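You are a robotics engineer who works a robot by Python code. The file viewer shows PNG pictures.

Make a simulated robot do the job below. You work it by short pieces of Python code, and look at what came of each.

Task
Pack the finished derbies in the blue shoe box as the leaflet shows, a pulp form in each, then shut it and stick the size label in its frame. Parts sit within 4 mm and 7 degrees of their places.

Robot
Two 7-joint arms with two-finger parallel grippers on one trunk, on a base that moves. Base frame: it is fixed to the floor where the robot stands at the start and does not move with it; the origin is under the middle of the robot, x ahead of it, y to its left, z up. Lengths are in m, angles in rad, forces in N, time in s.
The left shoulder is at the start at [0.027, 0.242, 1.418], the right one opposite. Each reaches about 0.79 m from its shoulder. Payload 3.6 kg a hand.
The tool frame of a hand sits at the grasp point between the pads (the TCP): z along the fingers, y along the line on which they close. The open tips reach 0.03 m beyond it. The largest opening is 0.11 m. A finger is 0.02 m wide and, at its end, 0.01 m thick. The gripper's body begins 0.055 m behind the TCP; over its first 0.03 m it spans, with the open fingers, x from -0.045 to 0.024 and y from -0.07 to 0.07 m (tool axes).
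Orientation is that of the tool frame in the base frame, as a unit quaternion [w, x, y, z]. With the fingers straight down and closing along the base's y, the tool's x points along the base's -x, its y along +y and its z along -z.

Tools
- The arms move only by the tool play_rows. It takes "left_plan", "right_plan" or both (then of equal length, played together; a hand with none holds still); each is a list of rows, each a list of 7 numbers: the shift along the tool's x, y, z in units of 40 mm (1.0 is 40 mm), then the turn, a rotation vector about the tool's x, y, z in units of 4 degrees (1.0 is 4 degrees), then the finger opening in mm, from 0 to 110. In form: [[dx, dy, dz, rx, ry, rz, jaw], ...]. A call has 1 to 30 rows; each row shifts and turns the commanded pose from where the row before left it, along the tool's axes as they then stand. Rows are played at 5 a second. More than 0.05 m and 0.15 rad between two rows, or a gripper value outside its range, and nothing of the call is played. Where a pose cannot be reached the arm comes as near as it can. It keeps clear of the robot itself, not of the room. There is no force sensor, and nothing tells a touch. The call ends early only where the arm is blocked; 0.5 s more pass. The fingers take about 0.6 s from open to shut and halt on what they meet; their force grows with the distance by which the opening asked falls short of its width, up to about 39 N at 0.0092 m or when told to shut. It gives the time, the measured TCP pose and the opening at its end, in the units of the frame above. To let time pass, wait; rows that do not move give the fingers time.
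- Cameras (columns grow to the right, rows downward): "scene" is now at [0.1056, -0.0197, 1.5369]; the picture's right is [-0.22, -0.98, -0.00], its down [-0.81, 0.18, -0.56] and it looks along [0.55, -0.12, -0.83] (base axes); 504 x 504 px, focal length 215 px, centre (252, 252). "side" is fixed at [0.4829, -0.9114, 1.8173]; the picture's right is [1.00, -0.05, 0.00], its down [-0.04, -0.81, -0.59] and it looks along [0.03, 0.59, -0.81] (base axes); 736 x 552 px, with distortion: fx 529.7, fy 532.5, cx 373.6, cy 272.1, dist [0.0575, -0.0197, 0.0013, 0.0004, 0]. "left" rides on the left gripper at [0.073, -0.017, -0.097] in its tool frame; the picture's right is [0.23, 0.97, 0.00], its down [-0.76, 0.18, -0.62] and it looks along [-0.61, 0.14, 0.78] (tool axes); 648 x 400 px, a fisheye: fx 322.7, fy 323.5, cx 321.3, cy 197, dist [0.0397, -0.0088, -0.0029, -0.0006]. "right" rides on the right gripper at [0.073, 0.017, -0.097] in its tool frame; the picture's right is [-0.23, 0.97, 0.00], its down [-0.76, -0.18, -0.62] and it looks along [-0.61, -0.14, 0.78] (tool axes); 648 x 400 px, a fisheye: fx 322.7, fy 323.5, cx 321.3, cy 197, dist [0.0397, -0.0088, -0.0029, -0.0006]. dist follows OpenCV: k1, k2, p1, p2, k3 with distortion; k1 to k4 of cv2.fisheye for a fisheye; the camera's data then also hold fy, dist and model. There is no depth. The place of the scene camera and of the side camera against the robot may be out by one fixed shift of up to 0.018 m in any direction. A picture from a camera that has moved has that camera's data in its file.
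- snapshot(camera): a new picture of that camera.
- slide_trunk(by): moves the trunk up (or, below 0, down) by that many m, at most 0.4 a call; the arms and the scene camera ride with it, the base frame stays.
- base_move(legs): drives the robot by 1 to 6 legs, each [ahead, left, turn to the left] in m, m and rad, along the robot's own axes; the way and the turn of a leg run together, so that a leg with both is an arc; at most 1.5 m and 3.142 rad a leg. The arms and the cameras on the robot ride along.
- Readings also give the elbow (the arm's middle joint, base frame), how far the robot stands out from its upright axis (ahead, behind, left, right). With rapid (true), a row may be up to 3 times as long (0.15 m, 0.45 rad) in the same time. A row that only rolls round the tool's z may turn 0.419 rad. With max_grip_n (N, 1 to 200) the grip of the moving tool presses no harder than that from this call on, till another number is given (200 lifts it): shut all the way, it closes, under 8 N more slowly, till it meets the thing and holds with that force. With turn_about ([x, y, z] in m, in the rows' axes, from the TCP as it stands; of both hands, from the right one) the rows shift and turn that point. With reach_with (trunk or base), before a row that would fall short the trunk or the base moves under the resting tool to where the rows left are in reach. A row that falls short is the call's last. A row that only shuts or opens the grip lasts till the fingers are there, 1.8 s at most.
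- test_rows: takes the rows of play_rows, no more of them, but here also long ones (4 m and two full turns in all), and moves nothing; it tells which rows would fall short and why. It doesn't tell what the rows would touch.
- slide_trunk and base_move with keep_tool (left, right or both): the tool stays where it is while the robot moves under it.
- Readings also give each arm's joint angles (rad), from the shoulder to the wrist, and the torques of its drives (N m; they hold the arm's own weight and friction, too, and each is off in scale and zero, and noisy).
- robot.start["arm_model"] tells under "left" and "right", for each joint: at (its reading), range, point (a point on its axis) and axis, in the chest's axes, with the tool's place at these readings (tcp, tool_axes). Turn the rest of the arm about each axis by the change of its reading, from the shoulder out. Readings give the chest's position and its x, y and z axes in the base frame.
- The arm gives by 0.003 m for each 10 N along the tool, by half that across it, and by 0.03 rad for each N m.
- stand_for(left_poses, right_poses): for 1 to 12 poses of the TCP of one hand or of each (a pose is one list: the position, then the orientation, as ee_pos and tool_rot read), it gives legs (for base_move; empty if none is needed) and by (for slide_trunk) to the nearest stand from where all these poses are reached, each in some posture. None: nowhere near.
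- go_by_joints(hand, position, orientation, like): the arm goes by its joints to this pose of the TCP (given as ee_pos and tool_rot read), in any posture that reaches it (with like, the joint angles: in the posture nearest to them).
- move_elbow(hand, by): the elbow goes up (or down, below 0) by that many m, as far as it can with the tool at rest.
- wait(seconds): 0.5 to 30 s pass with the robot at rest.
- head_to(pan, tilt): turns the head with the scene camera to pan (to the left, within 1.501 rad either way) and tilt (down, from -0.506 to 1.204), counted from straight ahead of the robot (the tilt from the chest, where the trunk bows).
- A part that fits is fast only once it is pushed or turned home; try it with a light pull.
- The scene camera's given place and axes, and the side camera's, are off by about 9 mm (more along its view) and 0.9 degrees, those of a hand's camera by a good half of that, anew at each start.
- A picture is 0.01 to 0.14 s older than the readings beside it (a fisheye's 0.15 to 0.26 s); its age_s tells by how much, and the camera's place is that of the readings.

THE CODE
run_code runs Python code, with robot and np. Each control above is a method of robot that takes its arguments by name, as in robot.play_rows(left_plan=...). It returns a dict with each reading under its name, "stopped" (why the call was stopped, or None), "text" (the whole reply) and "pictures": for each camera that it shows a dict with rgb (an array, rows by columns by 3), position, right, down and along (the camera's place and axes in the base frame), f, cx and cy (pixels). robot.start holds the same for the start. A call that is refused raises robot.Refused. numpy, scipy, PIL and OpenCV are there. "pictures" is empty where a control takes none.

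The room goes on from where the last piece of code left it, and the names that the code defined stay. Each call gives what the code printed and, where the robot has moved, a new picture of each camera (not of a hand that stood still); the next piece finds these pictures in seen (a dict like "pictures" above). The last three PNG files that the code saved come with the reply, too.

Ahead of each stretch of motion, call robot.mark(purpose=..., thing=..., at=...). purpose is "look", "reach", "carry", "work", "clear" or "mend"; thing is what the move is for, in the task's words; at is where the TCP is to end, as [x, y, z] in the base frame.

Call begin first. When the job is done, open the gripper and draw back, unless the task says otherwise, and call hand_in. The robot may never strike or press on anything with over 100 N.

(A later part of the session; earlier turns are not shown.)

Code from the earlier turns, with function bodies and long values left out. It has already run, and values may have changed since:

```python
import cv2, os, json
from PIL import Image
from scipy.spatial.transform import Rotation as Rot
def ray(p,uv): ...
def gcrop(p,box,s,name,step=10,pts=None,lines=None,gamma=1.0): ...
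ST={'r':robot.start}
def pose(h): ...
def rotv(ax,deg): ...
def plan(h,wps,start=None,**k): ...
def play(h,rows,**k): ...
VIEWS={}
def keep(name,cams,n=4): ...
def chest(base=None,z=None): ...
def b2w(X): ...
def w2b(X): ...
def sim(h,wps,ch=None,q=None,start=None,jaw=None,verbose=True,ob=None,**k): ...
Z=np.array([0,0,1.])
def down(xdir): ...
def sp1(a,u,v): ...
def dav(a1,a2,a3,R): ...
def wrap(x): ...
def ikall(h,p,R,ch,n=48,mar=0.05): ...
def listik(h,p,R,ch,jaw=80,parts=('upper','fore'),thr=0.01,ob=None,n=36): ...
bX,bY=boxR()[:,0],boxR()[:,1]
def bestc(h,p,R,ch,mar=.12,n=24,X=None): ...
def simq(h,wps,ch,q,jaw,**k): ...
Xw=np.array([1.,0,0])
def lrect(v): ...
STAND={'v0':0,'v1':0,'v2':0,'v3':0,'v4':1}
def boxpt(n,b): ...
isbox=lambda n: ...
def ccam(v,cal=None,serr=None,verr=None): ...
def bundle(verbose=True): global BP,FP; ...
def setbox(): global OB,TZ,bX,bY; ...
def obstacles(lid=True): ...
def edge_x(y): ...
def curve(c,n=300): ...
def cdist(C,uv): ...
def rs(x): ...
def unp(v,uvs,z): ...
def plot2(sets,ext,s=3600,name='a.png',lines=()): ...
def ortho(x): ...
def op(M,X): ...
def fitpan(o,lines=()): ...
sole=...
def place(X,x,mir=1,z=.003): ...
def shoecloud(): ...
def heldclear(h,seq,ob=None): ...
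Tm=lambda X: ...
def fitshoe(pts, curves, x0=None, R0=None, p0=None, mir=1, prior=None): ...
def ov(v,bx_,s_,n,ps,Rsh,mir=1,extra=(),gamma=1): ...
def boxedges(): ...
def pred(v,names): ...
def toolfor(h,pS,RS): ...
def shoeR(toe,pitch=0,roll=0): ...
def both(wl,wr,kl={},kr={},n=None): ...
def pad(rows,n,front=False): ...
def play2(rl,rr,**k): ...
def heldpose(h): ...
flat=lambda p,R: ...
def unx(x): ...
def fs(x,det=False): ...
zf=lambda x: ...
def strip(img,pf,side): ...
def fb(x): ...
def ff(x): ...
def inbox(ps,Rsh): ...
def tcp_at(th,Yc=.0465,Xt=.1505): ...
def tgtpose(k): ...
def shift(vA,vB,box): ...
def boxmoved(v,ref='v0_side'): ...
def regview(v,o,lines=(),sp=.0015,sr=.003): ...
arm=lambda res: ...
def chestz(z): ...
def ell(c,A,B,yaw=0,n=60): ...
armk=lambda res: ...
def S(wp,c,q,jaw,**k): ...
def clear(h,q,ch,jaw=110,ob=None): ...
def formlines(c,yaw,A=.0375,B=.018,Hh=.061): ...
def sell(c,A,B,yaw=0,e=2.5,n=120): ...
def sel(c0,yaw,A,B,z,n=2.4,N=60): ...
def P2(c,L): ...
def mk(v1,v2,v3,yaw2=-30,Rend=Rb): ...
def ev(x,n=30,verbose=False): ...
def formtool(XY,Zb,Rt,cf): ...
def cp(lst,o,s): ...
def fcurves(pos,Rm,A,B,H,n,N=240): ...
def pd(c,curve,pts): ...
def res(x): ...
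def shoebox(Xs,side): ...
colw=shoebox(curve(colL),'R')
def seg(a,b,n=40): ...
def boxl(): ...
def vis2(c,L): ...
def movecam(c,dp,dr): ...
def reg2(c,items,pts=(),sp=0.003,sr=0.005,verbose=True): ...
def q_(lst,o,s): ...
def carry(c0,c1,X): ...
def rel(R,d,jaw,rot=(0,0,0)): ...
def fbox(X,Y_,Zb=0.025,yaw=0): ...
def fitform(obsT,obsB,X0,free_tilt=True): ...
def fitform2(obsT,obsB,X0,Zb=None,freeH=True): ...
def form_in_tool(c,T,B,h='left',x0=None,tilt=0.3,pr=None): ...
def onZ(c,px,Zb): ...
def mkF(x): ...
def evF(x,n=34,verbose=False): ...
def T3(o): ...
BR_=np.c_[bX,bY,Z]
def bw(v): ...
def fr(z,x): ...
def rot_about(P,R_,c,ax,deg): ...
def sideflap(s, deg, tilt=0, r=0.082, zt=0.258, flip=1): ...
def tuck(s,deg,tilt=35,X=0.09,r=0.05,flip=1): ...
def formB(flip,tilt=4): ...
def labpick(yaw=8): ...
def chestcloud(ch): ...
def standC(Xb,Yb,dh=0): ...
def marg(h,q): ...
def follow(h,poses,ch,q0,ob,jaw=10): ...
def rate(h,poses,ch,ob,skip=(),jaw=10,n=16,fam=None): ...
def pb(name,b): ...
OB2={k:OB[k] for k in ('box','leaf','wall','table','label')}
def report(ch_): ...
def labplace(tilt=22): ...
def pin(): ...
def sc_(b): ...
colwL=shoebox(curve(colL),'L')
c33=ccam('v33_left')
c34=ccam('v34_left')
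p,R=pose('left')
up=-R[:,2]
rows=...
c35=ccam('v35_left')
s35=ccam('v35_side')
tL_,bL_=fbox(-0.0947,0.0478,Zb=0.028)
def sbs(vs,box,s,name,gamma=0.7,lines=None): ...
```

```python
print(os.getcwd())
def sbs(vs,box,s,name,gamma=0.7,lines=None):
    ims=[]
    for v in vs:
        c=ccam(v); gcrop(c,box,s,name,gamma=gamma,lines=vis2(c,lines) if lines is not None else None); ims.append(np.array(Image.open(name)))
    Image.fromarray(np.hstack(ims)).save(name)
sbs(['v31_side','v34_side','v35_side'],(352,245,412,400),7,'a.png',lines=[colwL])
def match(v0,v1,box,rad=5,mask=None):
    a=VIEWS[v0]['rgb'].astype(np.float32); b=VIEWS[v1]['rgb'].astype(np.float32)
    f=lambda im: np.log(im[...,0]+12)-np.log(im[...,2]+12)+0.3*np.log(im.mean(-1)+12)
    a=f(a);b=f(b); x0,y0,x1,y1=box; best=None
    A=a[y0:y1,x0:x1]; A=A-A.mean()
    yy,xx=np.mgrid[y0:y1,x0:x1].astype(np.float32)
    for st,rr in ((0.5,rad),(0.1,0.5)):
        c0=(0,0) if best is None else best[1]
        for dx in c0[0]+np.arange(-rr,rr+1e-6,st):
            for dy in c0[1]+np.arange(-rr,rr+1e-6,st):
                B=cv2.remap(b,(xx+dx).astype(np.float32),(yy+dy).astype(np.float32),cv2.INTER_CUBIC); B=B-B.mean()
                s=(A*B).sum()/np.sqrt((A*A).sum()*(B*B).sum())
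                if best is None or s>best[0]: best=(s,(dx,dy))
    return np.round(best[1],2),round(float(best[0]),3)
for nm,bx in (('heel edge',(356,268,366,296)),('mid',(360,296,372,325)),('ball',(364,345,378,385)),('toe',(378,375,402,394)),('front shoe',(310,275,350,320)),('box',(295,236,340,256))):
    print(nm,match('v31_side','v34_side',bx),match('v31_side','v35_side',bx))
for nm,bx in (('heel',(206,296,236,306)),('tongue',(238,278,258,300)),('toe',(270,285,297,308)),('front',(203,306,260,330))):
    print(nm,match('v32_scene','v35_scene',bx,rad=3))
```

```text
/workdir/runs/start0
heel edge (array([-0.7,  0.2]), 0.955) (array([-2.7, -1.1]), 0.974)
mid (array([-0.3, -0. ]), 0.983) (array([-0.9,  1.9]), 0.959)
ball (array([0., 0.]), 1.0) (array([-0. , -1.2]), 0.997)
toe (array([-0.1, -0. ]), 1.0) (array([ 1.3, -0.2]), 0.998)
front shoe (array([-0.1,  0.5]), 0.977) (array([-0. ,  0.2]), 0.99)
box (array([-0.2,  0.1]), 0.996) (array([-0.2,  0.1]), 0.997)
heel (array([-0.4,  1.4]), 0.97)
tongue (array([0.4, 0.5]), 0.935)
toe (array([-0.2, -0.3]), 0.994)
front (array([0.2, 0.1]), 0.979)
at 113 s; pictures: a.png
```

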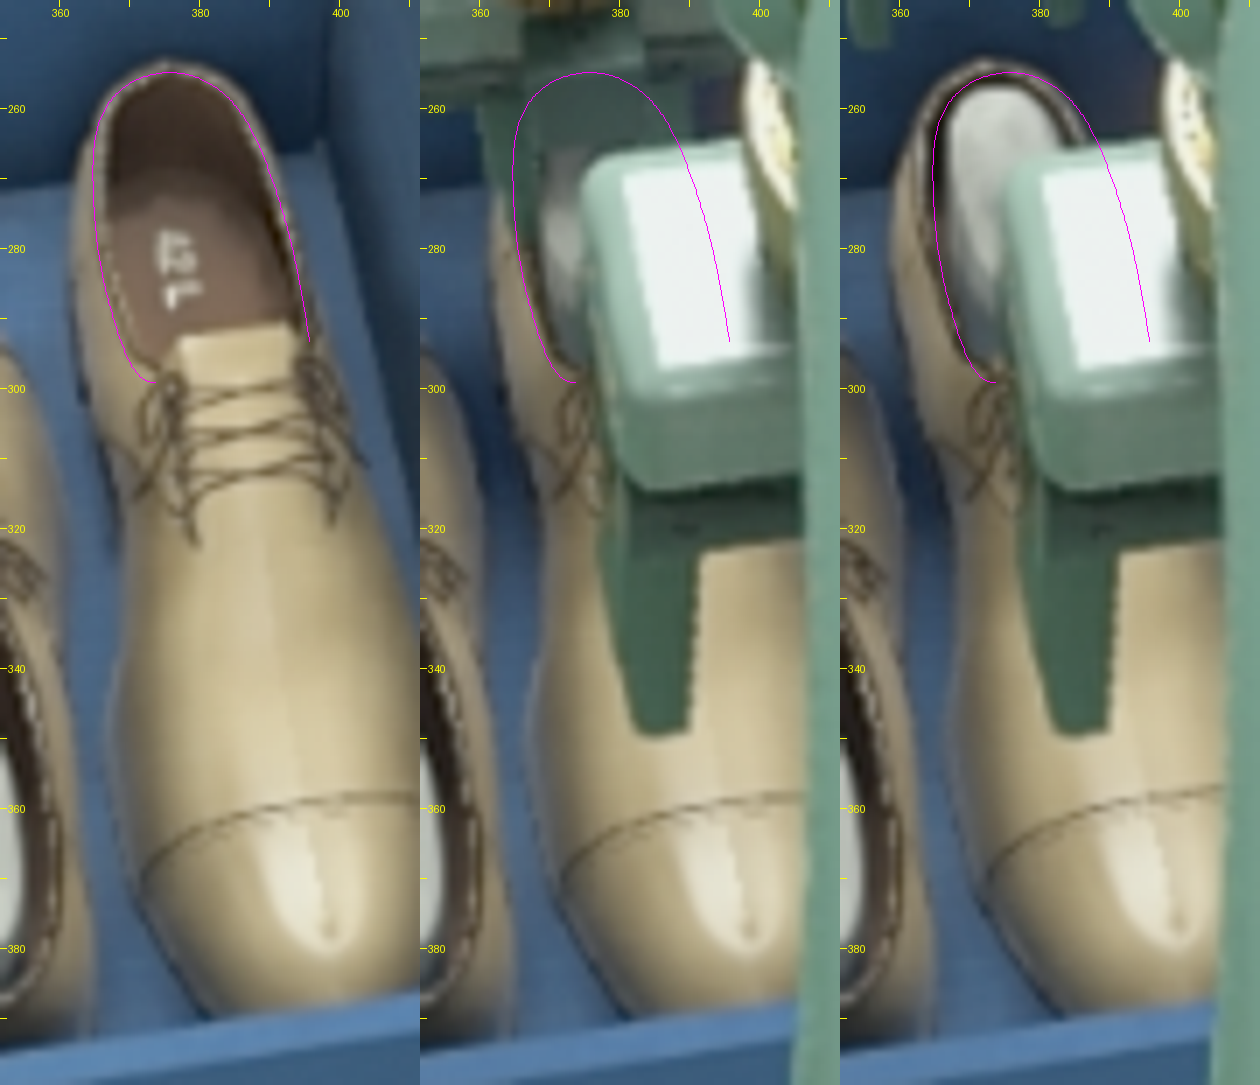

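```python
p,R=pose('left')
Rp_=rotv(bX,10)@down(-bX)
def tipat(X,Yf,Zt,R_=Rp_):  # back face of the shut tips at Yf
    return b2w(np.array([X,Yf,Zt]))-R_@np.array([0,0.010,0.03])
print(BR_.T@Rp_)
wp=[(tipat(-0.112,0.002,0.115),Rp_,0),(tipat(-0.114,0.003,0.049),Rp_,0)]
sim('left',wp,jaw=5)
robot.mark(purpose='mend',thing='left derby',at=[float(v) for v in tipat(-0.114,0.017,0.049)])
rows=plan('left',wp,v=0.028,blend=0.02); print(np.round(rows,2))
r=play('left',rows)
```

```text
[[-1.     -0.     -0.    ]
 [ 0.      0.9848  0.1736]
 [ 0.      0.1736 -0.9848]]
5 rows err 0.0000 lim 0.53 dq 0.17 q [ 0.47  0.17 -1.08  1.25  0.81 -1.45 -0.55] elbow [ 0.19  -0.156  1.199] [('fing-shoeR', 0.013, 4), ('fing-shoeL', 0.016, 4), ('body-box', 0.028, 4), ('body-lid', 0.039, 0), ('fing-box', 0.041, 4)]
[[ 0.05 -0.19  0.25 -0.24  0.01 -0.13 34.21]
 [ 0.09 -0.38  0.49 -0.48  0.02 -0.27 20.64]
 [ 0.1  -0.39  0.48 -0.47  0.02 -0.26  7.35]
 [ 0.07 -0.26  0.56 -0.25  0.01 -0.14  0.32]
 [ 0.02 -0.11  0.62 -0.01  0.   -0.01  0.  ]
 [ 0.01 -0.07  0.47  0.    0.    0.    0.  ]
 [ 0.01 -0.03  0.22  0.    0.    0.    0.  ]]
t 115.0 stopped: None base [0.1464, -0.4752, 0.442] chest [0.1511, -0.4737, 1.4718]
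left [0.4778, -0.2651, 0.9297] [0.056, 0.663, 0.744, 0.063] open 0.0 elbow [0.1924, -0.158, 1.1971] q [0.476, 0.169, -1.08, 1.251, 0.819, -1.456, -0.545] tq [11.78, -2.72, 3.71, 4.17, 0.0, -0.02, -0.07]
at 115 s; pictures: scene, left, side
```

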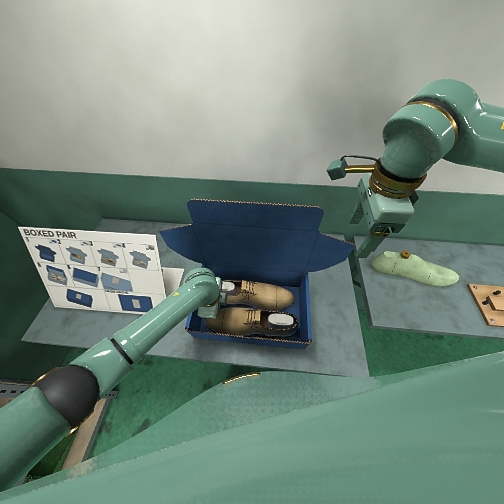

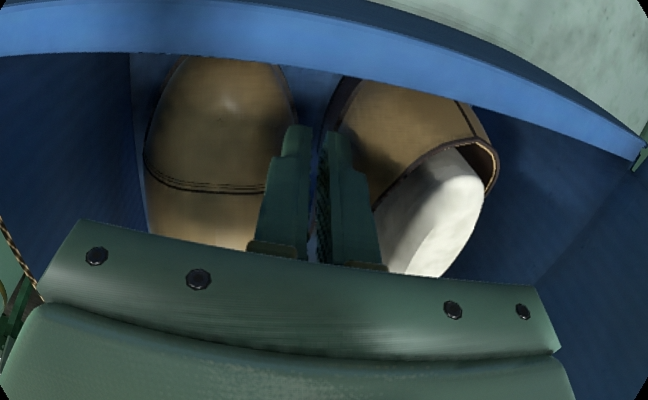

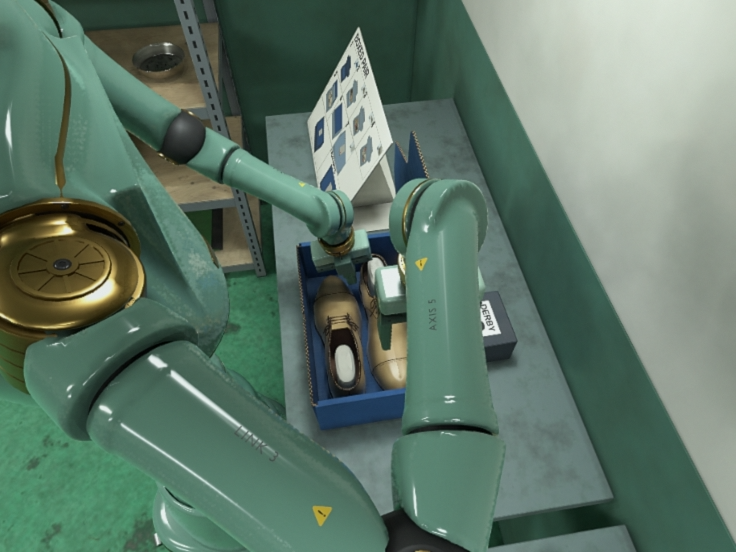

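```python
STAND['v36']=3; keep('v36',['left','side','scene'])
p,R=pose('left'); print(w2b(p+R@[0,0.01,0.03]))
tipl=[np.array([p+R@np.array(v) for v in [(-0.01,-0.01,0.03),(-0.01,0.01,0.03),(0.01,0.01,0.03),(0.01,-0.01,0.03),(-0.01,-0.01,0.03)]])]
sbs(['v31_side','v35_side','v36_side'],(340,245,385,310),11,'a.png',lines=tipl)
gcrop(ccam('v36_left'),(260,60,420,230),5,'b.png',gamma=0.5,lines=vis2(ccam('v36_left'),tipl))
```

```text
[-0.1128  0.0041  0.0505]
at 115 s; pictures: a.png, b.png
```

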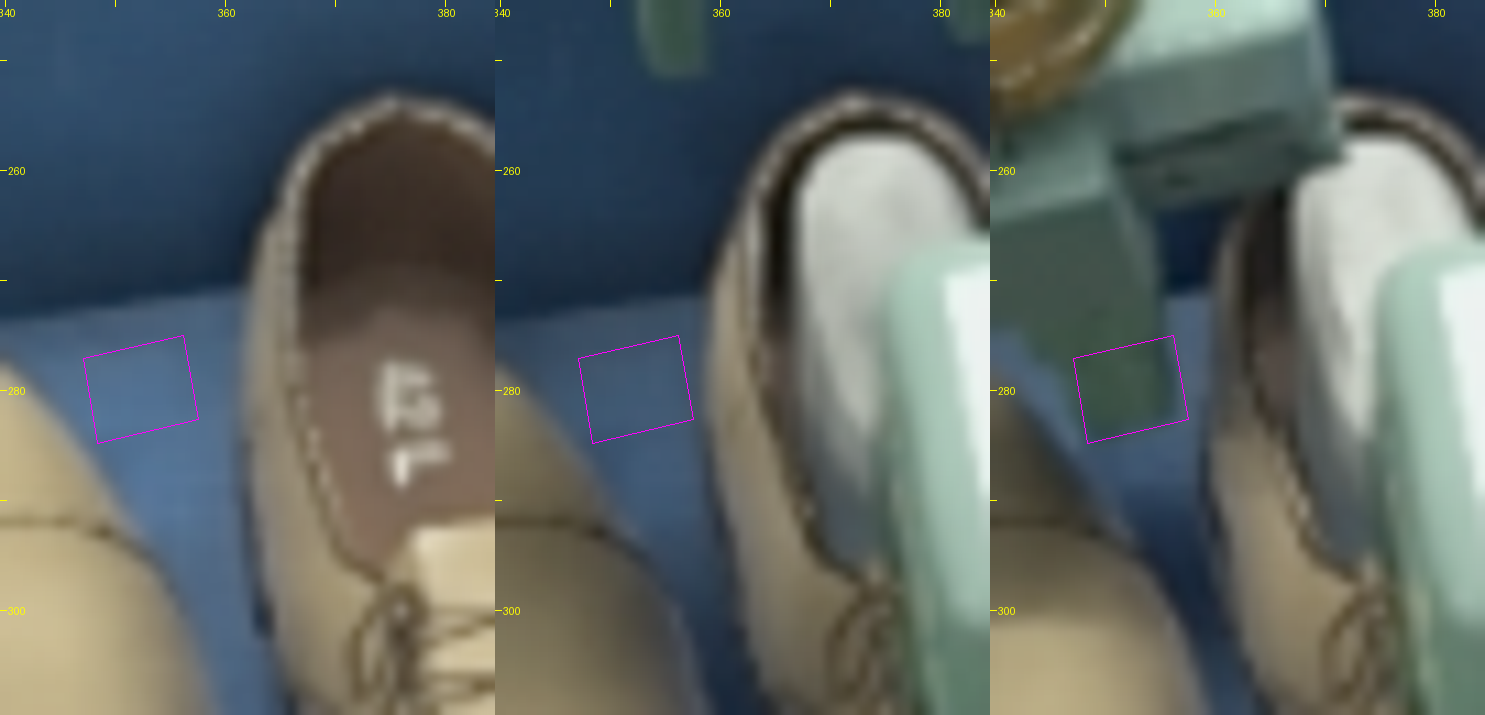

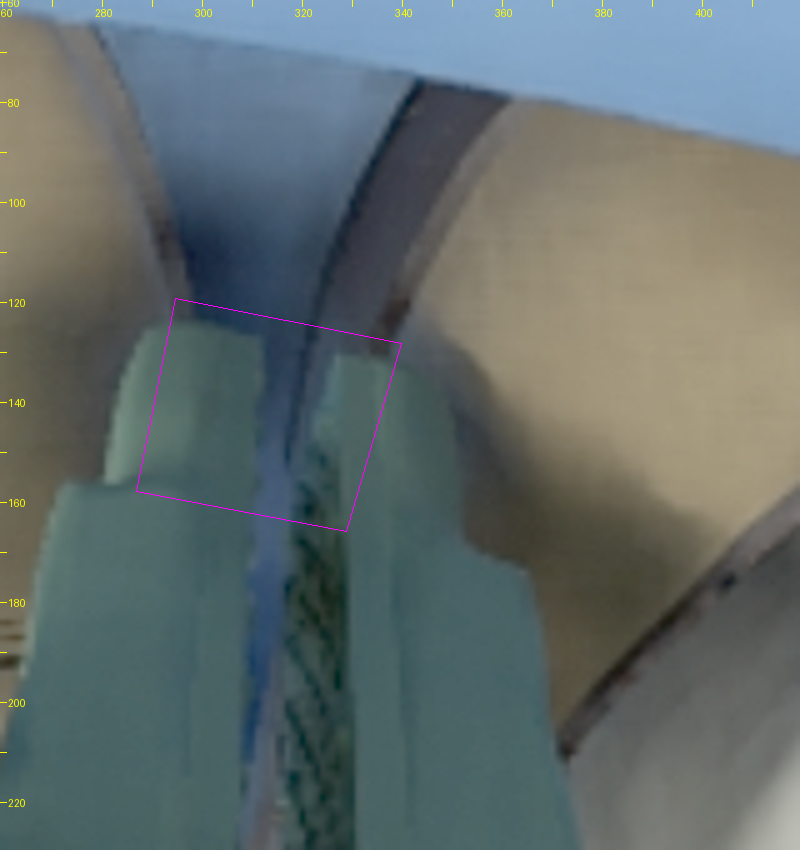

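```python
p,R=pose('left')
r=play('left',[rel(R,0.007*bY,0),rel(R,0.005*bY,0)])
STAND['v37']=3
```

```text
t 115.7 stopped: None base [0.1464, -0.4752, 0.442] chest [0.1512, -0.4738, 1.4718]
left [0.4893, -0.2652, 0.9301] [0.056, 0.663, 0.744, 0.062] open 0.0 elbow [0.2011, -0.1604, 1.2038] q [0.503, 0.141, -1.077, 1.187, 0.827, -1.431, -0.576] tq [12.73, -2.75, 3.67, 4.6, -0.17, 0.23, -0.09]
at 116 s; pictures: scene, left, side
```

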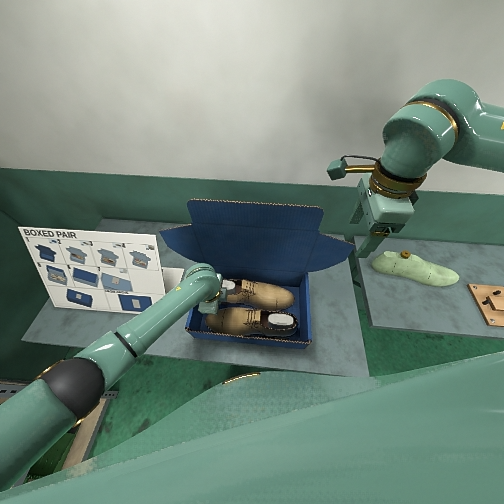

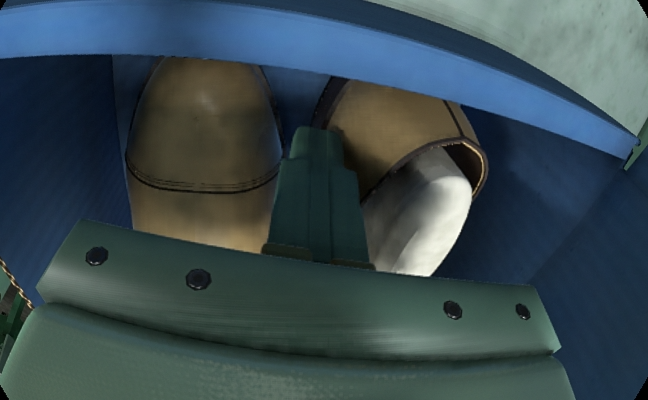

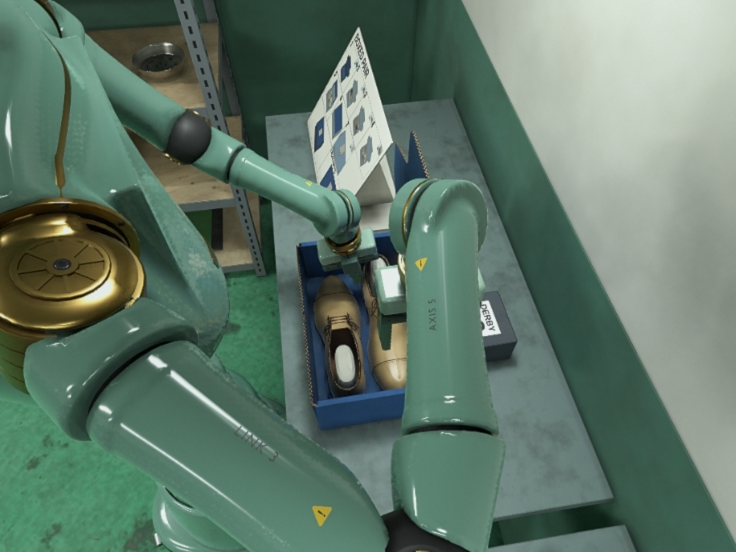

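```python
keep('v37',['left','side','scene'])
def shoechk(v):
    for nm,bx in (('collar back',(378,252,388,263)),('laces',(366,298,375,318)),('toe',(378,375,402,394)),('front shoe toe',(314,288,345,320)),('box',(300,390,400,425))):
        print(nm,match('v31_side',v,bx,rad=4),match('v35_side',v,bx,rad=4))
shoechk('v37_side')
sbs(['v31_side','v36_side','v37_side'],(345,245,390,325),10,'a.png',lines=[colwL])
```

```text
collar back (array([0.5, 0.2]), 0.966) (array([2.9, 0.1]), 0.993)
laces (array([-0.2, -0.3]), 0.996) (array([ 0.9, -0.7]), 0.977)
toe (array([ 0.4, -0.1]), 1.0) (array([-0.8,  0.1]), 0.999)
front shoe toe (array([-1.8,  4.5]), 0.914) (array([-1.2,  2.4]), 0.947)
box (array([-0. , -0.1]), 0.986) (array([0., 0.]), 0.999)
at 116 s; pictures: a.png
```

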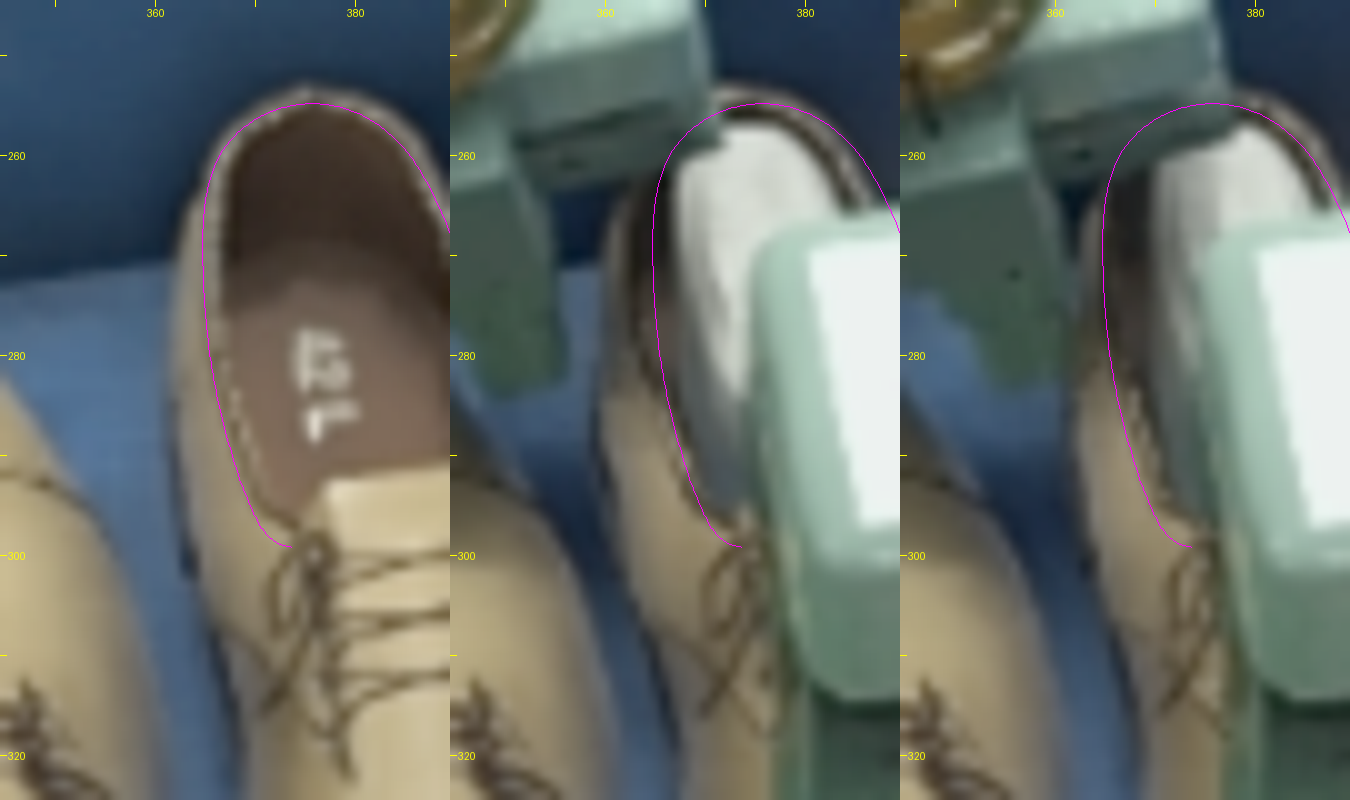

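```python
gcrop(ccam('v31_side'),(385,120,480,430),3.6,'a.png',gamma=0.7)
gcrop(ccam('v32_scene'),(150,190,365,285),7,'b.png',gamma=0.55)
gcrop(ccam('v32_right'),(340,0,450,130),8,'c.png',gamma=0.6)
def onY(c,px,Yv):
    out=[]
    for u in np.array(px,float).reshape(-1,2):
        d=np.asarray(ray(c,u)).ravel(); o=np.array(c['position']); t=(Yv-w2b(o)[1])/(d@bY); out.append(w2b(o+t*d))
    return np.round(out,4)
print(onY(c34,q_([(880,328),(1040,425),(875,253)],(370,0),5.5),0.1035))
print(onY(c33,q_([(812,200),(1015,308),(800,143)],(330,0),6),0.1035))
```

```text
[[-0.1612  0.1035  0.119 ]
 [-0.161   0.1035  0.1344]
 [-0.1652  0.1035  0.1161]]
[[-0.1619  0.1035  0.1219]
 [-0.1615  0.1035  0.1545]
 [-0.166   0.1035  0.1165]]
at 116 s; pictures: a.png, b.png, c.png
```

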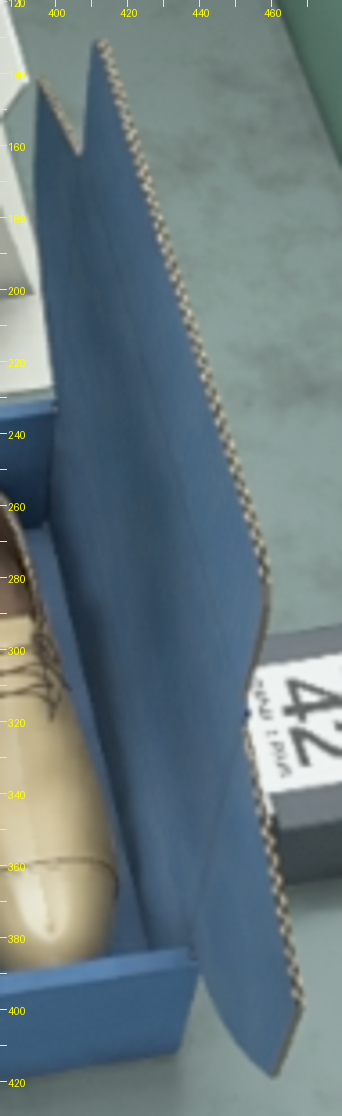

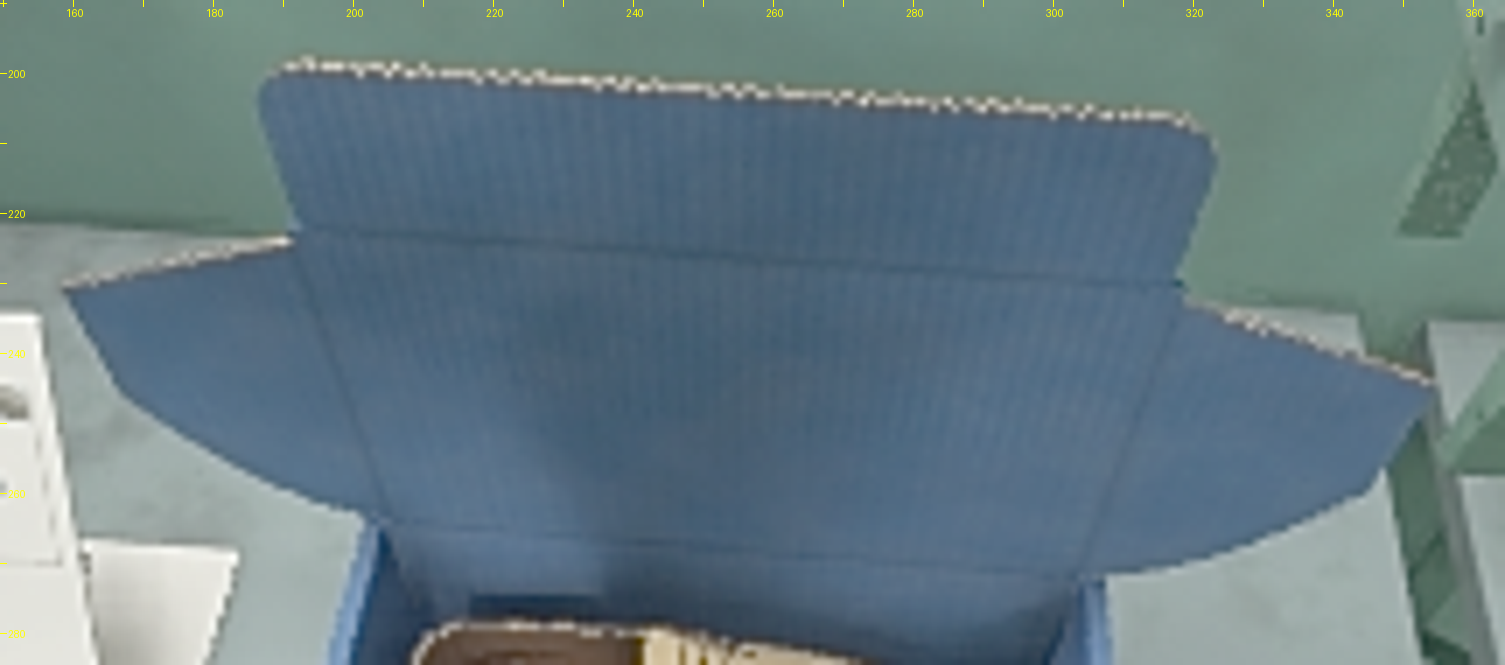

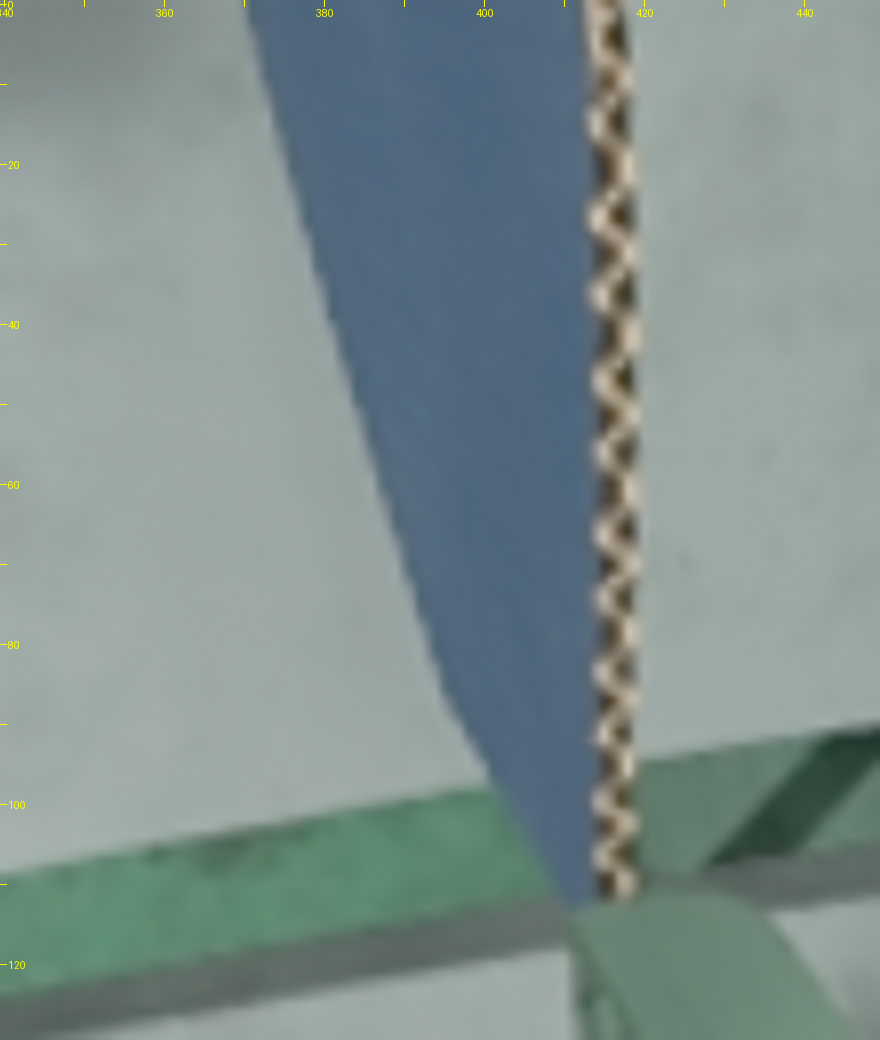

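```python
qs=lambda u: tuple(q_([u],(385,120),3.6)[0]); qc=lambda u: tuple(q_([u],(150,190),7)[0])
LD={}
LD['Ltip']=T3({'v31_side':qs((39,80)),'v32_scene':qc((63,288))})
LD['Lnotch']=T3({'v31_side':qs((81,153)),'v32_scene':qc((295,240))})
LD['Rnotch']=T3({'v31_side':qs((248,728)),'v32_scene':qc((1186,300))})
LD['Rcrease']=T3({'v31_side':qs((247,706)),'v32_scene':qc((1177,282))})
LD['Rtip']=T3({'v31_side':qs((301,1010)),'v32_scene':qc((1436,383))})
LD['Rtipb']=T3({'v31_side':qs((275,1076)),'v32_scene':qc((1368,492))})
sc32=ccam('v32_scene')
print('tuck top',onY(sc32,[qc((310,64)),qc((750,90)),qc((1160,119))],0.105))
print('tuck sides',onY(sc32,[qc((260,100)),qc((1216,165))],0.1035))
print('tuck crease',onY(sc32,[qc((310,229)),qc((750,256)),qc((1170,285))],0.1035))
print('hinge',onY(sc32,[qc((400,521)),qc((750,548)),qc((1080,574))],0.1035))
print('side creases',onY(sc32,[qc((305,300)),qc((375,490)),qc((1165,340)),qc((1092,550))],0.1035))
print('Ltip',onY(sc32,[qc((63,288)),qc((120,392)),qc((1436,383)),qc((1368,492))],0.1045))
print('right cam edge',onZ(ccam('v32_right'),q_([(605,20),(615,880)],(340,0),8),0.29))
print('side tuck top',onZ(ccam('v31_side'),q_([(104,50),(185,320),(262,565)],(385,120),3.6),0.402))
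```

```text
[ 0.5788 -0.0939  1.1232] box [-0.2715  0.1089  0.2718] [[0.1, -0.3], [0.1, 0.2]]
[ 0.5901 -0.1989  1.1647] box [-0.1659  0.1082  0.3134] [[-0.1, 0.2], [-0.1, -0.2]]
[ 0.629  -0.5281  1.1623] box [0.1656 0.1098 0.311 ] [[0.2, -0.2], [0.1, 0.2]]
[ 0.6285 -0.523   1.1712] box [0.1604 0.1098 0.3199] [[0.4, -0.4], [0.1, 0.3]]
[ 0.6396 -0.6303  1.1251] box [0.2683 0.1088 0.2738] [[0.3, -0.2], [0.1, 0.2]]
[ 0.6386 -0.6294  1.0514] box [0.2673 0.1078 0.2001] [[-0.5, 0.6], [-0.2, -0.3]]
tuck top [[-0.1374  0.105   0.4041]
 [ 0.0056  0.105   0.4045]
 [ 0.1346  0.105   0.4028]]
tuck sides [[-0.1578  0.1035  0.3883]
 [ 0.1561  0.1035  0.386 ]]
tuck crease [[-0.1559  0.1035  0.3251]
 [ 0.0064  0.1035  0.3267]
 [ 0.1556  0.1035  0.3264]]
hinge [[-0.1613  0.1035  0.1167]
 [ 0.0082  0.1035  0.1176]
 [ 0.1632  0.1035  0.118 ]]
side creases [[-0.168   0.1035  0.2829]
 [-0.1681  0.1035  0.1437]
 [ 0.1611  0.1035  0.2954]
 [ 0.1644  0.1035  0.1406]]
Ltip [[-0.2679  0.1045  0.2783]
 [-0.2691  0.1045  0.2077]
 [ 0.2651  0.1045  0.2799]
 [ 0.2662  0.1045  0.2034]]
right cam edge [[0.1789 0.1135 0.29  ]
 [0.2558 0.1065 0.29  ]]
side tuck top [[-0.136   0.108   0.402 ]
 [ 0.0292  0.1067  0.402 ]
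 [ 0.1508  0.1069  0.402 ]]
at 116 s; pictures: none, as the robot has not moved
```

```python
LY=0.1075; LX=0.163; CZ=0.322; HY,HZ=0.105,0.115
def lidcloud(beta=0,sl=0,sr=0,tk=0,parts=('lid','L','R','T'),st=0.01):
    P_=[]
    if 'lid' in parts: P_+=[[x,LY,z] for x in np.arange(-0.163,0.164,0.0163) for z in np.arange(0.115,0.323,0.0138)]
    for s,a,k in ((-1,sl,'L'),(1,sr,'R')):
        if k in parts:
            for r_ in np.linspace(0,0.105,9):
                zt=0.312-0.038*r_/0.105; zb=0.118+0.082*(r_/0.105)**2
                for z in np.linspace(zb,zt,10): P_.append([s*(LX+r_*np.cos(np.radians(a))),LY-r_*np.sin(np.radians(a)),z])
    if 'T' in parts:
        for r_ in np.linspace(0,0.08,7):
            for x in np.linspace(-0.158,0.158,24): P_.append([x,LY-r_*np.sin(np.radians(tk)),CZ+r_*np.cos(np.radians(tk))])
    P_=np.array(P_); c0=np.array([0,HY,HZ]); P_=c0+(P_-c0)@rotv(Xw,beta).T
    return b2w(np.zeros(3))+P_@BR_.T
ch=chest(); print(ch[0])
for z in (1.472,1.54):
  ch_=chestz(z)
  for s,h in ((1,'right'),(-1,'left')):
    for tilt,X in ((15,0.06),(30,0.04),(45,0.0),(55,-0.03)):
        for fl in (1,-1):
            b=rate(h,[tuck(s,a,tilt=tilt,X=X,flip=fl) for a in np.linspace(0,118,13)],ch_,{**OB2,'lid':lidcloud(sl=92,sr=92,parts=('lid','L','R'))},fam=s,n=12)
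            if b is not None and b[0]>0.02: pb(f'{z} t{tilt} {h[0]}{fl}',b)
```

```text
[ 0.1512 -0.4738  1.4718]
1.472 t15 l1 sc 0.043 err 0.0000 lim 0.40 dq 0.41 cam-lid 0.013 [ 1.4  0.1 -1.4  1.2  2.1 -1.8 -0.3] [ 0.5  0.3 -1.5  1.3 -1.6 -1.3  1.2]
1.472 t30 l1 sc 0.025 err 0.0001 lim 0.35 dq 0.45 cam-lid -0.004 [ 1.4  0.2 -1.4  1.2  2.2 -1.5 -0.5] [ 0.  -0.1 -0.4  1.3 -1.   1.  -1.4]
1.472 t30 l-1 sc 0.036 err 0.0001 lim 0.20 dq 0.34 body-lid 0.017 [ 1.1  0.1 -0.9  1.2  2.  -1.9  2.8] [ 0.2  0.2 -0.8  1.3 -0.2  0.9  1.3]
1.472 t45 l-1 sc 0.049 err 0.0001 lim 0.40 dq 0.59 wrist-lid 0.020 [ 1.1  0.1 -1.   1.2  2.  -1.7  2.6] [ 0.7  0.3 -1.6  1.2  0.5  1.   1. ]
1.472 t55 l1 sc 0.024 err 0.0001 lim 0.36 dq 0.35 wrist-lid -0.006 [ 1.3  0.2 -1.5  1.1  2.5 -1.2 -0.9] [ 0.9  0.3 -1.9  1.2  0.6  1.1 -2.1]
1.472 t55 l-1 sc 0.024 err 0.0000 lim 0.34 dq 0.44 wrist-lid -0.005 [ 1.   0.1 -1.   1.1  2.1 -1.5  2.4] [ 0.2 -0.1 -0.4  1.2  2.4 -1.2 -0.5]
1.54 t15 r-1 sc 0.022 err 0.0000 lim 0.09 dq 0.61 fore-chest 0.013 [ 0.5  0.3 -0.4  1.8  2.8  2.6 -1.7] [-0.1  0.1 -0.7  1.2  0.3  1.4  0.4]
1.54 t15 l1 sc 0.043 err 0.0000 lim 0.50 dq 0.44 cam-lid 0.013 [ 1.3  0.1 -1.5  1.1  2.  -1.6 -0.4] [ 0.5  0.1 -1.5  0.8 -1.7 -1.5  1.6]
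1.54 t15 l-1 sc 0.029 err 0.0001 lim 0.18 dq 0.43 fore-chest 0.012 [ 0.9 -0.2 -0.6  1.1  1.5 -2.3  2.8] [ 0.1 -0.2 -0.3  0.8 -0.8  1.3  1.3]
1.54 t30 l1 sc 0.026 err 0.0000 lim 0.32 dq 0.40 cam-lid -0.004 [ 1.3  0.2 -1.5  1.1  2.1 -1.4 -0.7] [ 0.2 -0.1 -0.4  0.8 -0.9  1.3 -1.7]
1.54 t30 l-1 sc 0.046 err 0.0001 lim 0.38 dq 0.41 body-lid 0.017 [ 1.   0.1 -1.   1.1  1.8 -1.8  2.6] [ 0.3  0.1 -0.9  0.8 -0.3  1.2  1.2]
1.54 t45 l-1 sc 0.049 err 0.0001 lim 0.52 dq 0.35 wrist-lid 0.020 [ 1.2  0.1 -1.5  1.   2.3 -1.2  2.2] [ 0.5  0.1 -1.2  0.8 -0.1  1.2  1.2]
at 116 s; pictures: none, as the robot has not moved
```

```python
def densify(poses,dp=0.02,da=6):
    out=[poses[0]]
    for (P0,R0),(P1,R1) in zip(poses[:-1],poses[1:]):
        rv=Rot.from_matrix(R0.T@R1).as_rotvec(); n=int(max(1,np.ceil(np.linalg.norm(P1-P0)/dp),np.ceil(np.degrees(np.linalg.norm(rv))/da)))
        out+=[(P0+(P1-P0)*k/n,R0@Rot.from_rotvec(rv*k/n).as_matrix()) for k in range(1,n+1)]
    return out
def back(PR,d): return PR[0]-PR[1][:,2]*d,PR[1]
def fol(name,h,poses,ch_,q,lid,skip=(),jaw=10,pr=True):
    ob={**OB2,'chest':chestcloud(ch_)}
    if lid is not None: ob['lid']=lid
    q,E,M,D,W=follow(h,densify(poses),ch_,q,ob,jaw)
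    W={k:v for k,v in W.items() if not any(k.startswith(t) for t in skip)}
    w=sorted([(round(float(v),3),k) for k,v in W.items()])[:2]
    if pr: print(f'  {name:8s} err {E:.4f} lim {M:.2f} dq {D:.2f}',np.round(q,1),w)
    return q,E,M,D,w
qR=np.array(ST['r']['right_joint angles']); PR0=pose('right')
for z in (1.472,1.55):
  ch_=chestz(z)
  for tilt,fl in ((55,-1),(70,-1),(85,-1)):
    print(z,tilt,fl)
    T=lambda a: tuck(1,a,tilt=tilt,X=0.125,r=0.052,flip=fl)
    q=fol('go','right',[(PR0[0]+[0,0,z-1.472],PR0[1]),back(T(0),0.06)],ch_,qR,lidcloud())[0]
    q=fol('fold','right',[back(T(0),0.06)]+[T(a) for a in np.linspace(0,115,20)],ch_,q,lidcloud(parts=('lid','L','R')))[0]
    S=lambda a: sideflap(1,a,tilt=30,r=0.08,zt=0.258,flip=-1)
    q=fol('to side','right',[T(115),back(T(110),0.07),(back(S(0),0.07)[0]+bw([0,-0.02,0.02]),S(0)[1]),S(0)],ch_,q,None)[0]
    q=fol('side','right',[S(a) for a in np.linspace(0,110,19)],ch_,q,lidcloud(tk=102,parts=('lid','T')))[0]
```

```text
1.472 55 -1
  go       err 0.0001 lim 0.25 dq 0.15 [ 0.8  1.4 -1.   1.9 -1.1  1.  -1.4] [(0.018, 'fing-lid'), (0.077, 'body-lid')]
  fold     err 0.0001 lim 0.00 dq 0.23 [-0.3  0.7 -0.4  1.8 -2.9 -0.8 -1.3] [(0.034, 'fing-lid'), (0.05, 'body-lid')]
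  to side  err 0.0040 lim 0.00 dq 0.20 [-1.2  2.   0.4  1.8 -1.   0.6 -1.4] [(0.103, 'body-box'), (0.124, 'cam-box')]
  side     err 0.1943 lim 0.00 dq 0.13 [-1.2  2.6  0.7  2.3  1.3 -1.6  0.2] [(-0.002, 'fing-lid'), (0.051, 'body-lid')]
1.472 70 -1
  go       err 0.0001 lim 0.25 dq 0.19 [ 0.7  1.4 -1.   1.8 -0.6  0.9 -1.9] [(0.021, 'fing-lid'), (0.077, 'body-lid')]
  fold     err 1.0540 lim 0.00 dq 0.18 [-0.2  0.2  0.3  1.7 -1.6  1.4 -3. ] [(0.029, 'body-lid'), (0.031, 'fing-lid')]
  to side  err 1.0540 lim 0.00 dq 0.19 [ 0.1  1.  -0.2  1.8 -2.2  1.6 -1.4] [(0.112, 'fore-chest'), (0.117, 'body-box')]
  side     err 0.3006 lim 0.00 dq 0.51 [ 1.8  0.3 -2.5  2.2 -2.7  1.6  2.3] [(0.004, 'fing-lid'), (0.032, 'body-lid')]
1.472 85 -1
  go       err 0.0001 lim 0.25 dq 0.20 [ 0.5  1.3 -1.1  1.7 -0.3  1.1 -2.4] [(0.026, 'fing-lid'), (0.067, 'body-lid')]
  fold     err 1.0691 lim 0.00 dq 0.16 [-0.1  0.4  0.1  1.6 -1.6  1.5 -3. ] [(0.007, 'body-lid'), (0.025, 'flange-lid')]
  to side  err 1.0810 lim 0.00 dq 0.17 [ 0.1  1.  -0.2  1.8 -2.2  1.6 -1.4] [(0.127, 'body-box'), (0.158, 'fing-box')]
  side     err 0.3006 lim 0.00 dq 0.51 [ 1.8  0.3 -2.5  2.2 -2.7  1.6  2.3] [(0.004, 'fing-lid'), (0.032, 'body-lid')]
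1.55 55 -1
  go       err 0.0001 lim 0.25 dq 0.18 [ 0.7  1.3 -1.   1.8 -1.1  0.9 -1.5] [(0.018, 'fing-lid'), (0.102, 'body-lid')]
  fold     err 0.0001 lim 0.00 dq 0.25 [-0.2  0.5 -0.4  1.4 -2.9 -1.  -1.3] [(0.034, 'fing-lid'), (0.05, 'body-lid')]
  to side  err 0.0001 lim 0.00 dq 0.20 [ 0.2  1.1 -0.6  1.6 -2.   1.2 -1.4] [(0.103, 'body-box'), (0.124, 'cam-box')]
  side     err 0.4139 lim 0.00 dq 0.61 [ 1.6  0.3 -2.5  2.  -2.8  1.5  2.4] [(0.004, 'fing-lid'), (0.032, 'body-lid')]
1.55 70 -1
  go       err 0.0001 lim 0.25 dq 0.21 [ 0.5  1.3 -1.   1.7 -0.6  0.9 -2.1] [(0.021, 'fing-lid'), (0.104, 'body-lid')]
  fold     err 1.3589 lim 0.00 dq 0.19 [-0.2  0.1  0.3  1.4 -1.6  1.5 -3. ] [(0.019, 'body-lid'), (0.031, 'fing-lid')]
  to side  err 1.3590 lim 0.00 dq 0.21 [ 0.1  0.8 -0.2  1.6 -2.3  1.5 -1.6] [(0.109, 'fore-chest'), (0.124, 'body-box')]
  side     err 0.4143 lim 0.00 dq 0.61 [ 1.6  0.3 -2.5  2.  -2.8  1.5  2.4] [(0.004, 'fing-lid'), (0.032, 'body-lid')]
1.55 85 -1
  go       err 0.0001 lim 0.25 dq 0.22 [ 0.4  1.1 -1.   1.4 -0.5  1.2 -2.5] [(0.026, 'fing-lid'), (0.067, 'body-lid')]
  fold     err 1.3730 lim 0.00 dq 0.16 [-0.1  0.3  0.1  1.3 -1.6  1.6 -3. ] [(0.01, 'body-lid'), (0.025, 'flange-lid')]
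  to side  err 1.3800 lim 0.00 dq 0.18 [ 0.1  0.9 -0.3  1.6 -2.2  1.5 -1.5] [(0.133, 'body-box'), (0.157, 'fore-chest')]
  side     err 0.4143 lim 0.00 dq 0.61 [ 1.6  0.3 -2.5  2.  -2.8  1.5  2.4] [(0.004, 'fing-lid'), (0.032, 'body-lid')]
at 116 s; pictures: none, as the robot has not moved
```

```python
qL=np.array(ST['r']['left_joint angles']); PL0=pose('left'); ch_=chest()
for tilt,fl in ((55,1),(62,1),(70,1),(78,1),(85,1)):
    print(tilt,fl)
    T=lambda a: tuck(-1,a,tilt=tilt,X=0.122,r=0.052,flip=fl)
    pre=back(T(0),0.06)
    way=[PL0,(PL0[0]+bw([0,-0.01,0.12]),PL0[1]),(b2w(np.array([-0.17,0.01,0.36])),tuck(-1,0,tilt=30,flip=fl)[1]),(pre[0]+bw([0,-0.03,0.01]),pre[1]),pre]
    q=fol('go','left',way,ch_,qL,lidcloud(),skip=('fing-box','body-box'))[0]
    q=fol('fold','left',[pre]+[T(a) for a in np.linspace(0,120,21)],ch_,q,lidcloud(parts=('lid','L','R')))[0]
```

```text
55 1
  go       err 0.0000 lim 0.47 dq 0.12 [ 1.   0.2 -0.5  0.9  2.3 -2.2 -0.6] [(0.015, 'fing-lid'), (0.047, 'fing-table')]
  fold     err 0.0149 lim 0.00 dq 0.34 [ 0.5 -0.4  0.8  1.   2.1 -2.3 -3. ] [(0.017, 'fore-chest'), (0.023, 'cam-leaf')]
62 1
  go       err 0.0000 lim 0.40 dq 0.14 [ 1.   0.2 -0.4  0.8  2.4 -2.2 -0.7] [(0.016, 'fing-lid'), (0.047, 'fing-table')]
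  fold     err 0.0126 lim 0.00 dq 0.32 [ 0.5 -0.3  0.6  0.9  2.1 -2.3 -3. ] [(0.013, 'cam-lid'), (0.014, 'cam-leaf')]
70 1
  go       err 0.0001 lim 0.32 dq 0.17 [ 1.   0.2 -0.4  0.7  2.5 -2.3 -0.8] [(0.018, 'fing-lid'), (0.047, 'fing-table')]
  fold     err 0.0075 lim 0.00 dq 0.21 [ 0.5 -0.2  0.5  0.8  2.2 -2.4 -3. ] [(0.006, 'cam-lid'), (0.014, 'cam-leaf')]
78 1
  go       err 0.0001 lim 0.23 dq 0.29 [ 1.1  0.1 -0.4  0.4  2.6 -2.3 -0.9] [(0.021, 'fing-lid'), (0.047, 'fing-table')]
  fold     err 0.0062 lim 0.00 dq 0.15 [ 0.6 -0.1  0.4  0.7  2.2 -2.4 -3. ] [(0.009, 'cam-lid'), (0.015, 'body-lid')]
85 1
  go       err 0.0126 lim 0.13 dq 0.26 [ 1.   0.1 -0.1  0.4  2.6 -2.5 -0.8] [(0.019, 'fing-lid'), (0.042, 'cam-leaf')]
  fold     err 2.1646 lim 0.00 dq 2.18 [ 3.   2.6  2.6  0.   1.9 -1.4 -3. ] [(0.028, 'cam-lid'), (0.029, 'cam-leaf')]
at 116 s; pictures: none, as the robot has not moved
```

```python
for tilt,fl in ((55,-1),(62,-1),(70,-1),(76,-1)):
    print('left',tilt,fl)
    T=lambda a: tuck(-1,a,tilt=tilt,X=0.122,r=0.052,flip=fl)
    pre=back(T(0),0.06)
    way=[PL0,(PL0[0]+bw([0,-0.01,0.10]),rotv(Z,20)@PL0[1]),(b2w(np.array([-0.13,-0.02,0.30])),down(-bY)),(b2w(np.array([-0.18,0.03,0.40])),tuck(-1,0,tilt=30,flip=fl)[1]),pre]
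    q=fol('go','left',way,ch_,qL,lidcloud(),skip=('fing-box','body-box'))[0]
    q=fol('fold','left',[pre]+[T(a) for a in np.linspace(0,120,21)],ch_,q,lidcloud(parts=('lid','L','R')))[0]
for tilt,fl in ((45,-1),(50,-1),(55,1),(62,1),(70,1)):
    print('right',tilt,fl)
    T=lambda a: tuck(1,a,tilt=tilt,X=0.122,r=0.052,flip=fl)
    pre=back(T(0),0.06)
    way=[PR0,pre] if fl<0 else [PR0,(b2w(np.array([0.24,0.02,0.42])),down(-bY)),(b2w(np.array([0.22,0.06,0.42])),tuck(1,0,tilt=20,flip=1)[1]),pre]
    q=fol('go','right',way,ch_,qR,lidcloud())[0]
    q=fol('fold','right',[pre]+[T(a) for a in np.linspace(0,120,21)],ch_,q,lidcloud(parts=('lid','L','R')))[0]
```

```text
left 55 -1
  go       err 0.8258 lim 0.00 dq 0.24 [ 1.7 -0.4  2.2  0.9 -0.4 -2.4  1.7] [(-0.029, 'fore-chest'), (0.015, 'fing-lid')]
  fold     err 0.0982 lim 0.00 dq 0.17 [ 1.2 -0.3  2.6  1.   0.6 -2.9 -0.3] [(0.031, 'fing-lid'), (0.043, 'body-lid')]
left 62 -1
  go       err 0.8258 lim 0.00 dq 0.24 [ 1.6 -0.3  2.3  0.8 -0.4 -2.4  1.7] [(-0.029, 'fore-chest'), (0.016, 'fing-lid')]
  fold     err 0.0421 lim 0.00 dq 0.18 [ 1.2 -0.3  2.6  0.9  0.4 -2.8 -0.4] [(0.031, 'fing-lid'), (0.033, 'body-lid')]
left 70 -1
  go       err 0.8258 lim 0.00 dq 0.26 [ 1.6 -0.2  2.4  0.7 -0.5 -2.4  1.8] [(-0.029, 'fore-chest'), (0.014, 'fing-lid')]
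  fold     err 0.0096 lim 0.00 dq 0.15 [ 1.2 -0.2  2.5  0.8  0.2 -2.7 -0.4] [(0.023, 'body-lid'), (0.031, 'fing-lid')]
left 76 -1
  go       err 0.8258 lim 0.00 dq 0.27 [ 1.5 -0.1  2.6  0.5 -0.5 -2.4  1.8] [(-0.029, 'fore-chest'), (0.014, 'fing-lid')]
  fold     err 0.0001 lim 0.00 dq 0.14 [ 1.2 -0.2  2.4  0.7  0.3 -2.7 -0.3] [(0.016, 'body-lid'), (0.022, 'wrist-leaf')]
right 45 -1
  go       err 0.0000 lim 0.25 dq 0.12 [ 0.9  1.3 -1.   2.  -1.5  1.1 -1.1] [(0.015, 'fing-lid'), (0.077, 'body-lid')]
  fold     err 0.0224 lim 0.00 dq 0.32 [-0.3  0.5 -0.3  1.7 -2.9 -0.9 -1.4] [(0.032, 'fing-lid'), (0.054, 'body-lid')]
right 50 -1
  go       err 0.0000 lim 0.25 dq 0.14 [ 0.9  1.4 -1.   2.  -1.3  1.  -1.2] [(0.015, 'fing-lid'), (0.077, 'body-lid')]
  fold     err 0.0010 lim 0.00 dq 0.32 [-0.3  0.6 -0.3  1.7 -2.9 -0.9 -1.4] [(0.032, 'fing-lid'), (0.048, 'body-lid')]
right 55 1
  go       err 1.2435 lim 0.00 dq 0.45 [ 0.9  1.4 -1.1  1.9 -1.1  0.9 -3. ] [(0.015, 'fing-lid'), (0.076, 'body-lid')]
  fold     err 1.1968 lim 0.00 dq 0.95 [-0.2  0.2  0.2  1.4 -2.9 -1.6 -3. ] [(0.016, 'cam-lid'), (0.016, 'fing-lid')]
right 62 1
  go       err 1.4663 lim 0.00 dq 0.76 [ 0.3  1.3 -0.5  1.9 -1.1  1.  -3. ] [(0.015, 'fing-lid'), (0.076, 'body-lid')]
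  fold     err 1.6957 lim 0.00 dq 1.29 [-0.2  0.3  0.1  1.4 -2.9 -1.5 -3. ] [(0.003, 'cam-lid'), (0.02, 'fing-lid')]
right 70 1
  go       err 1.6073 lim 0.00 dq 0.92 [ 0.   0.9  0.1  1.8 -1.6  1.4 -3. ] [(0.017, 'fing-lid'), (0.076, 'body-lid')]
  fold     err 2.9063 lim 0.00 dq 3.13 [-0.3  0.3  0.1  1.7 -1.3  1.3 -1.1] [(0.006, 'cam-lid'), (0.023, 'body-lid')]
at 116 s; pictures: none, as the robot has not moved
```

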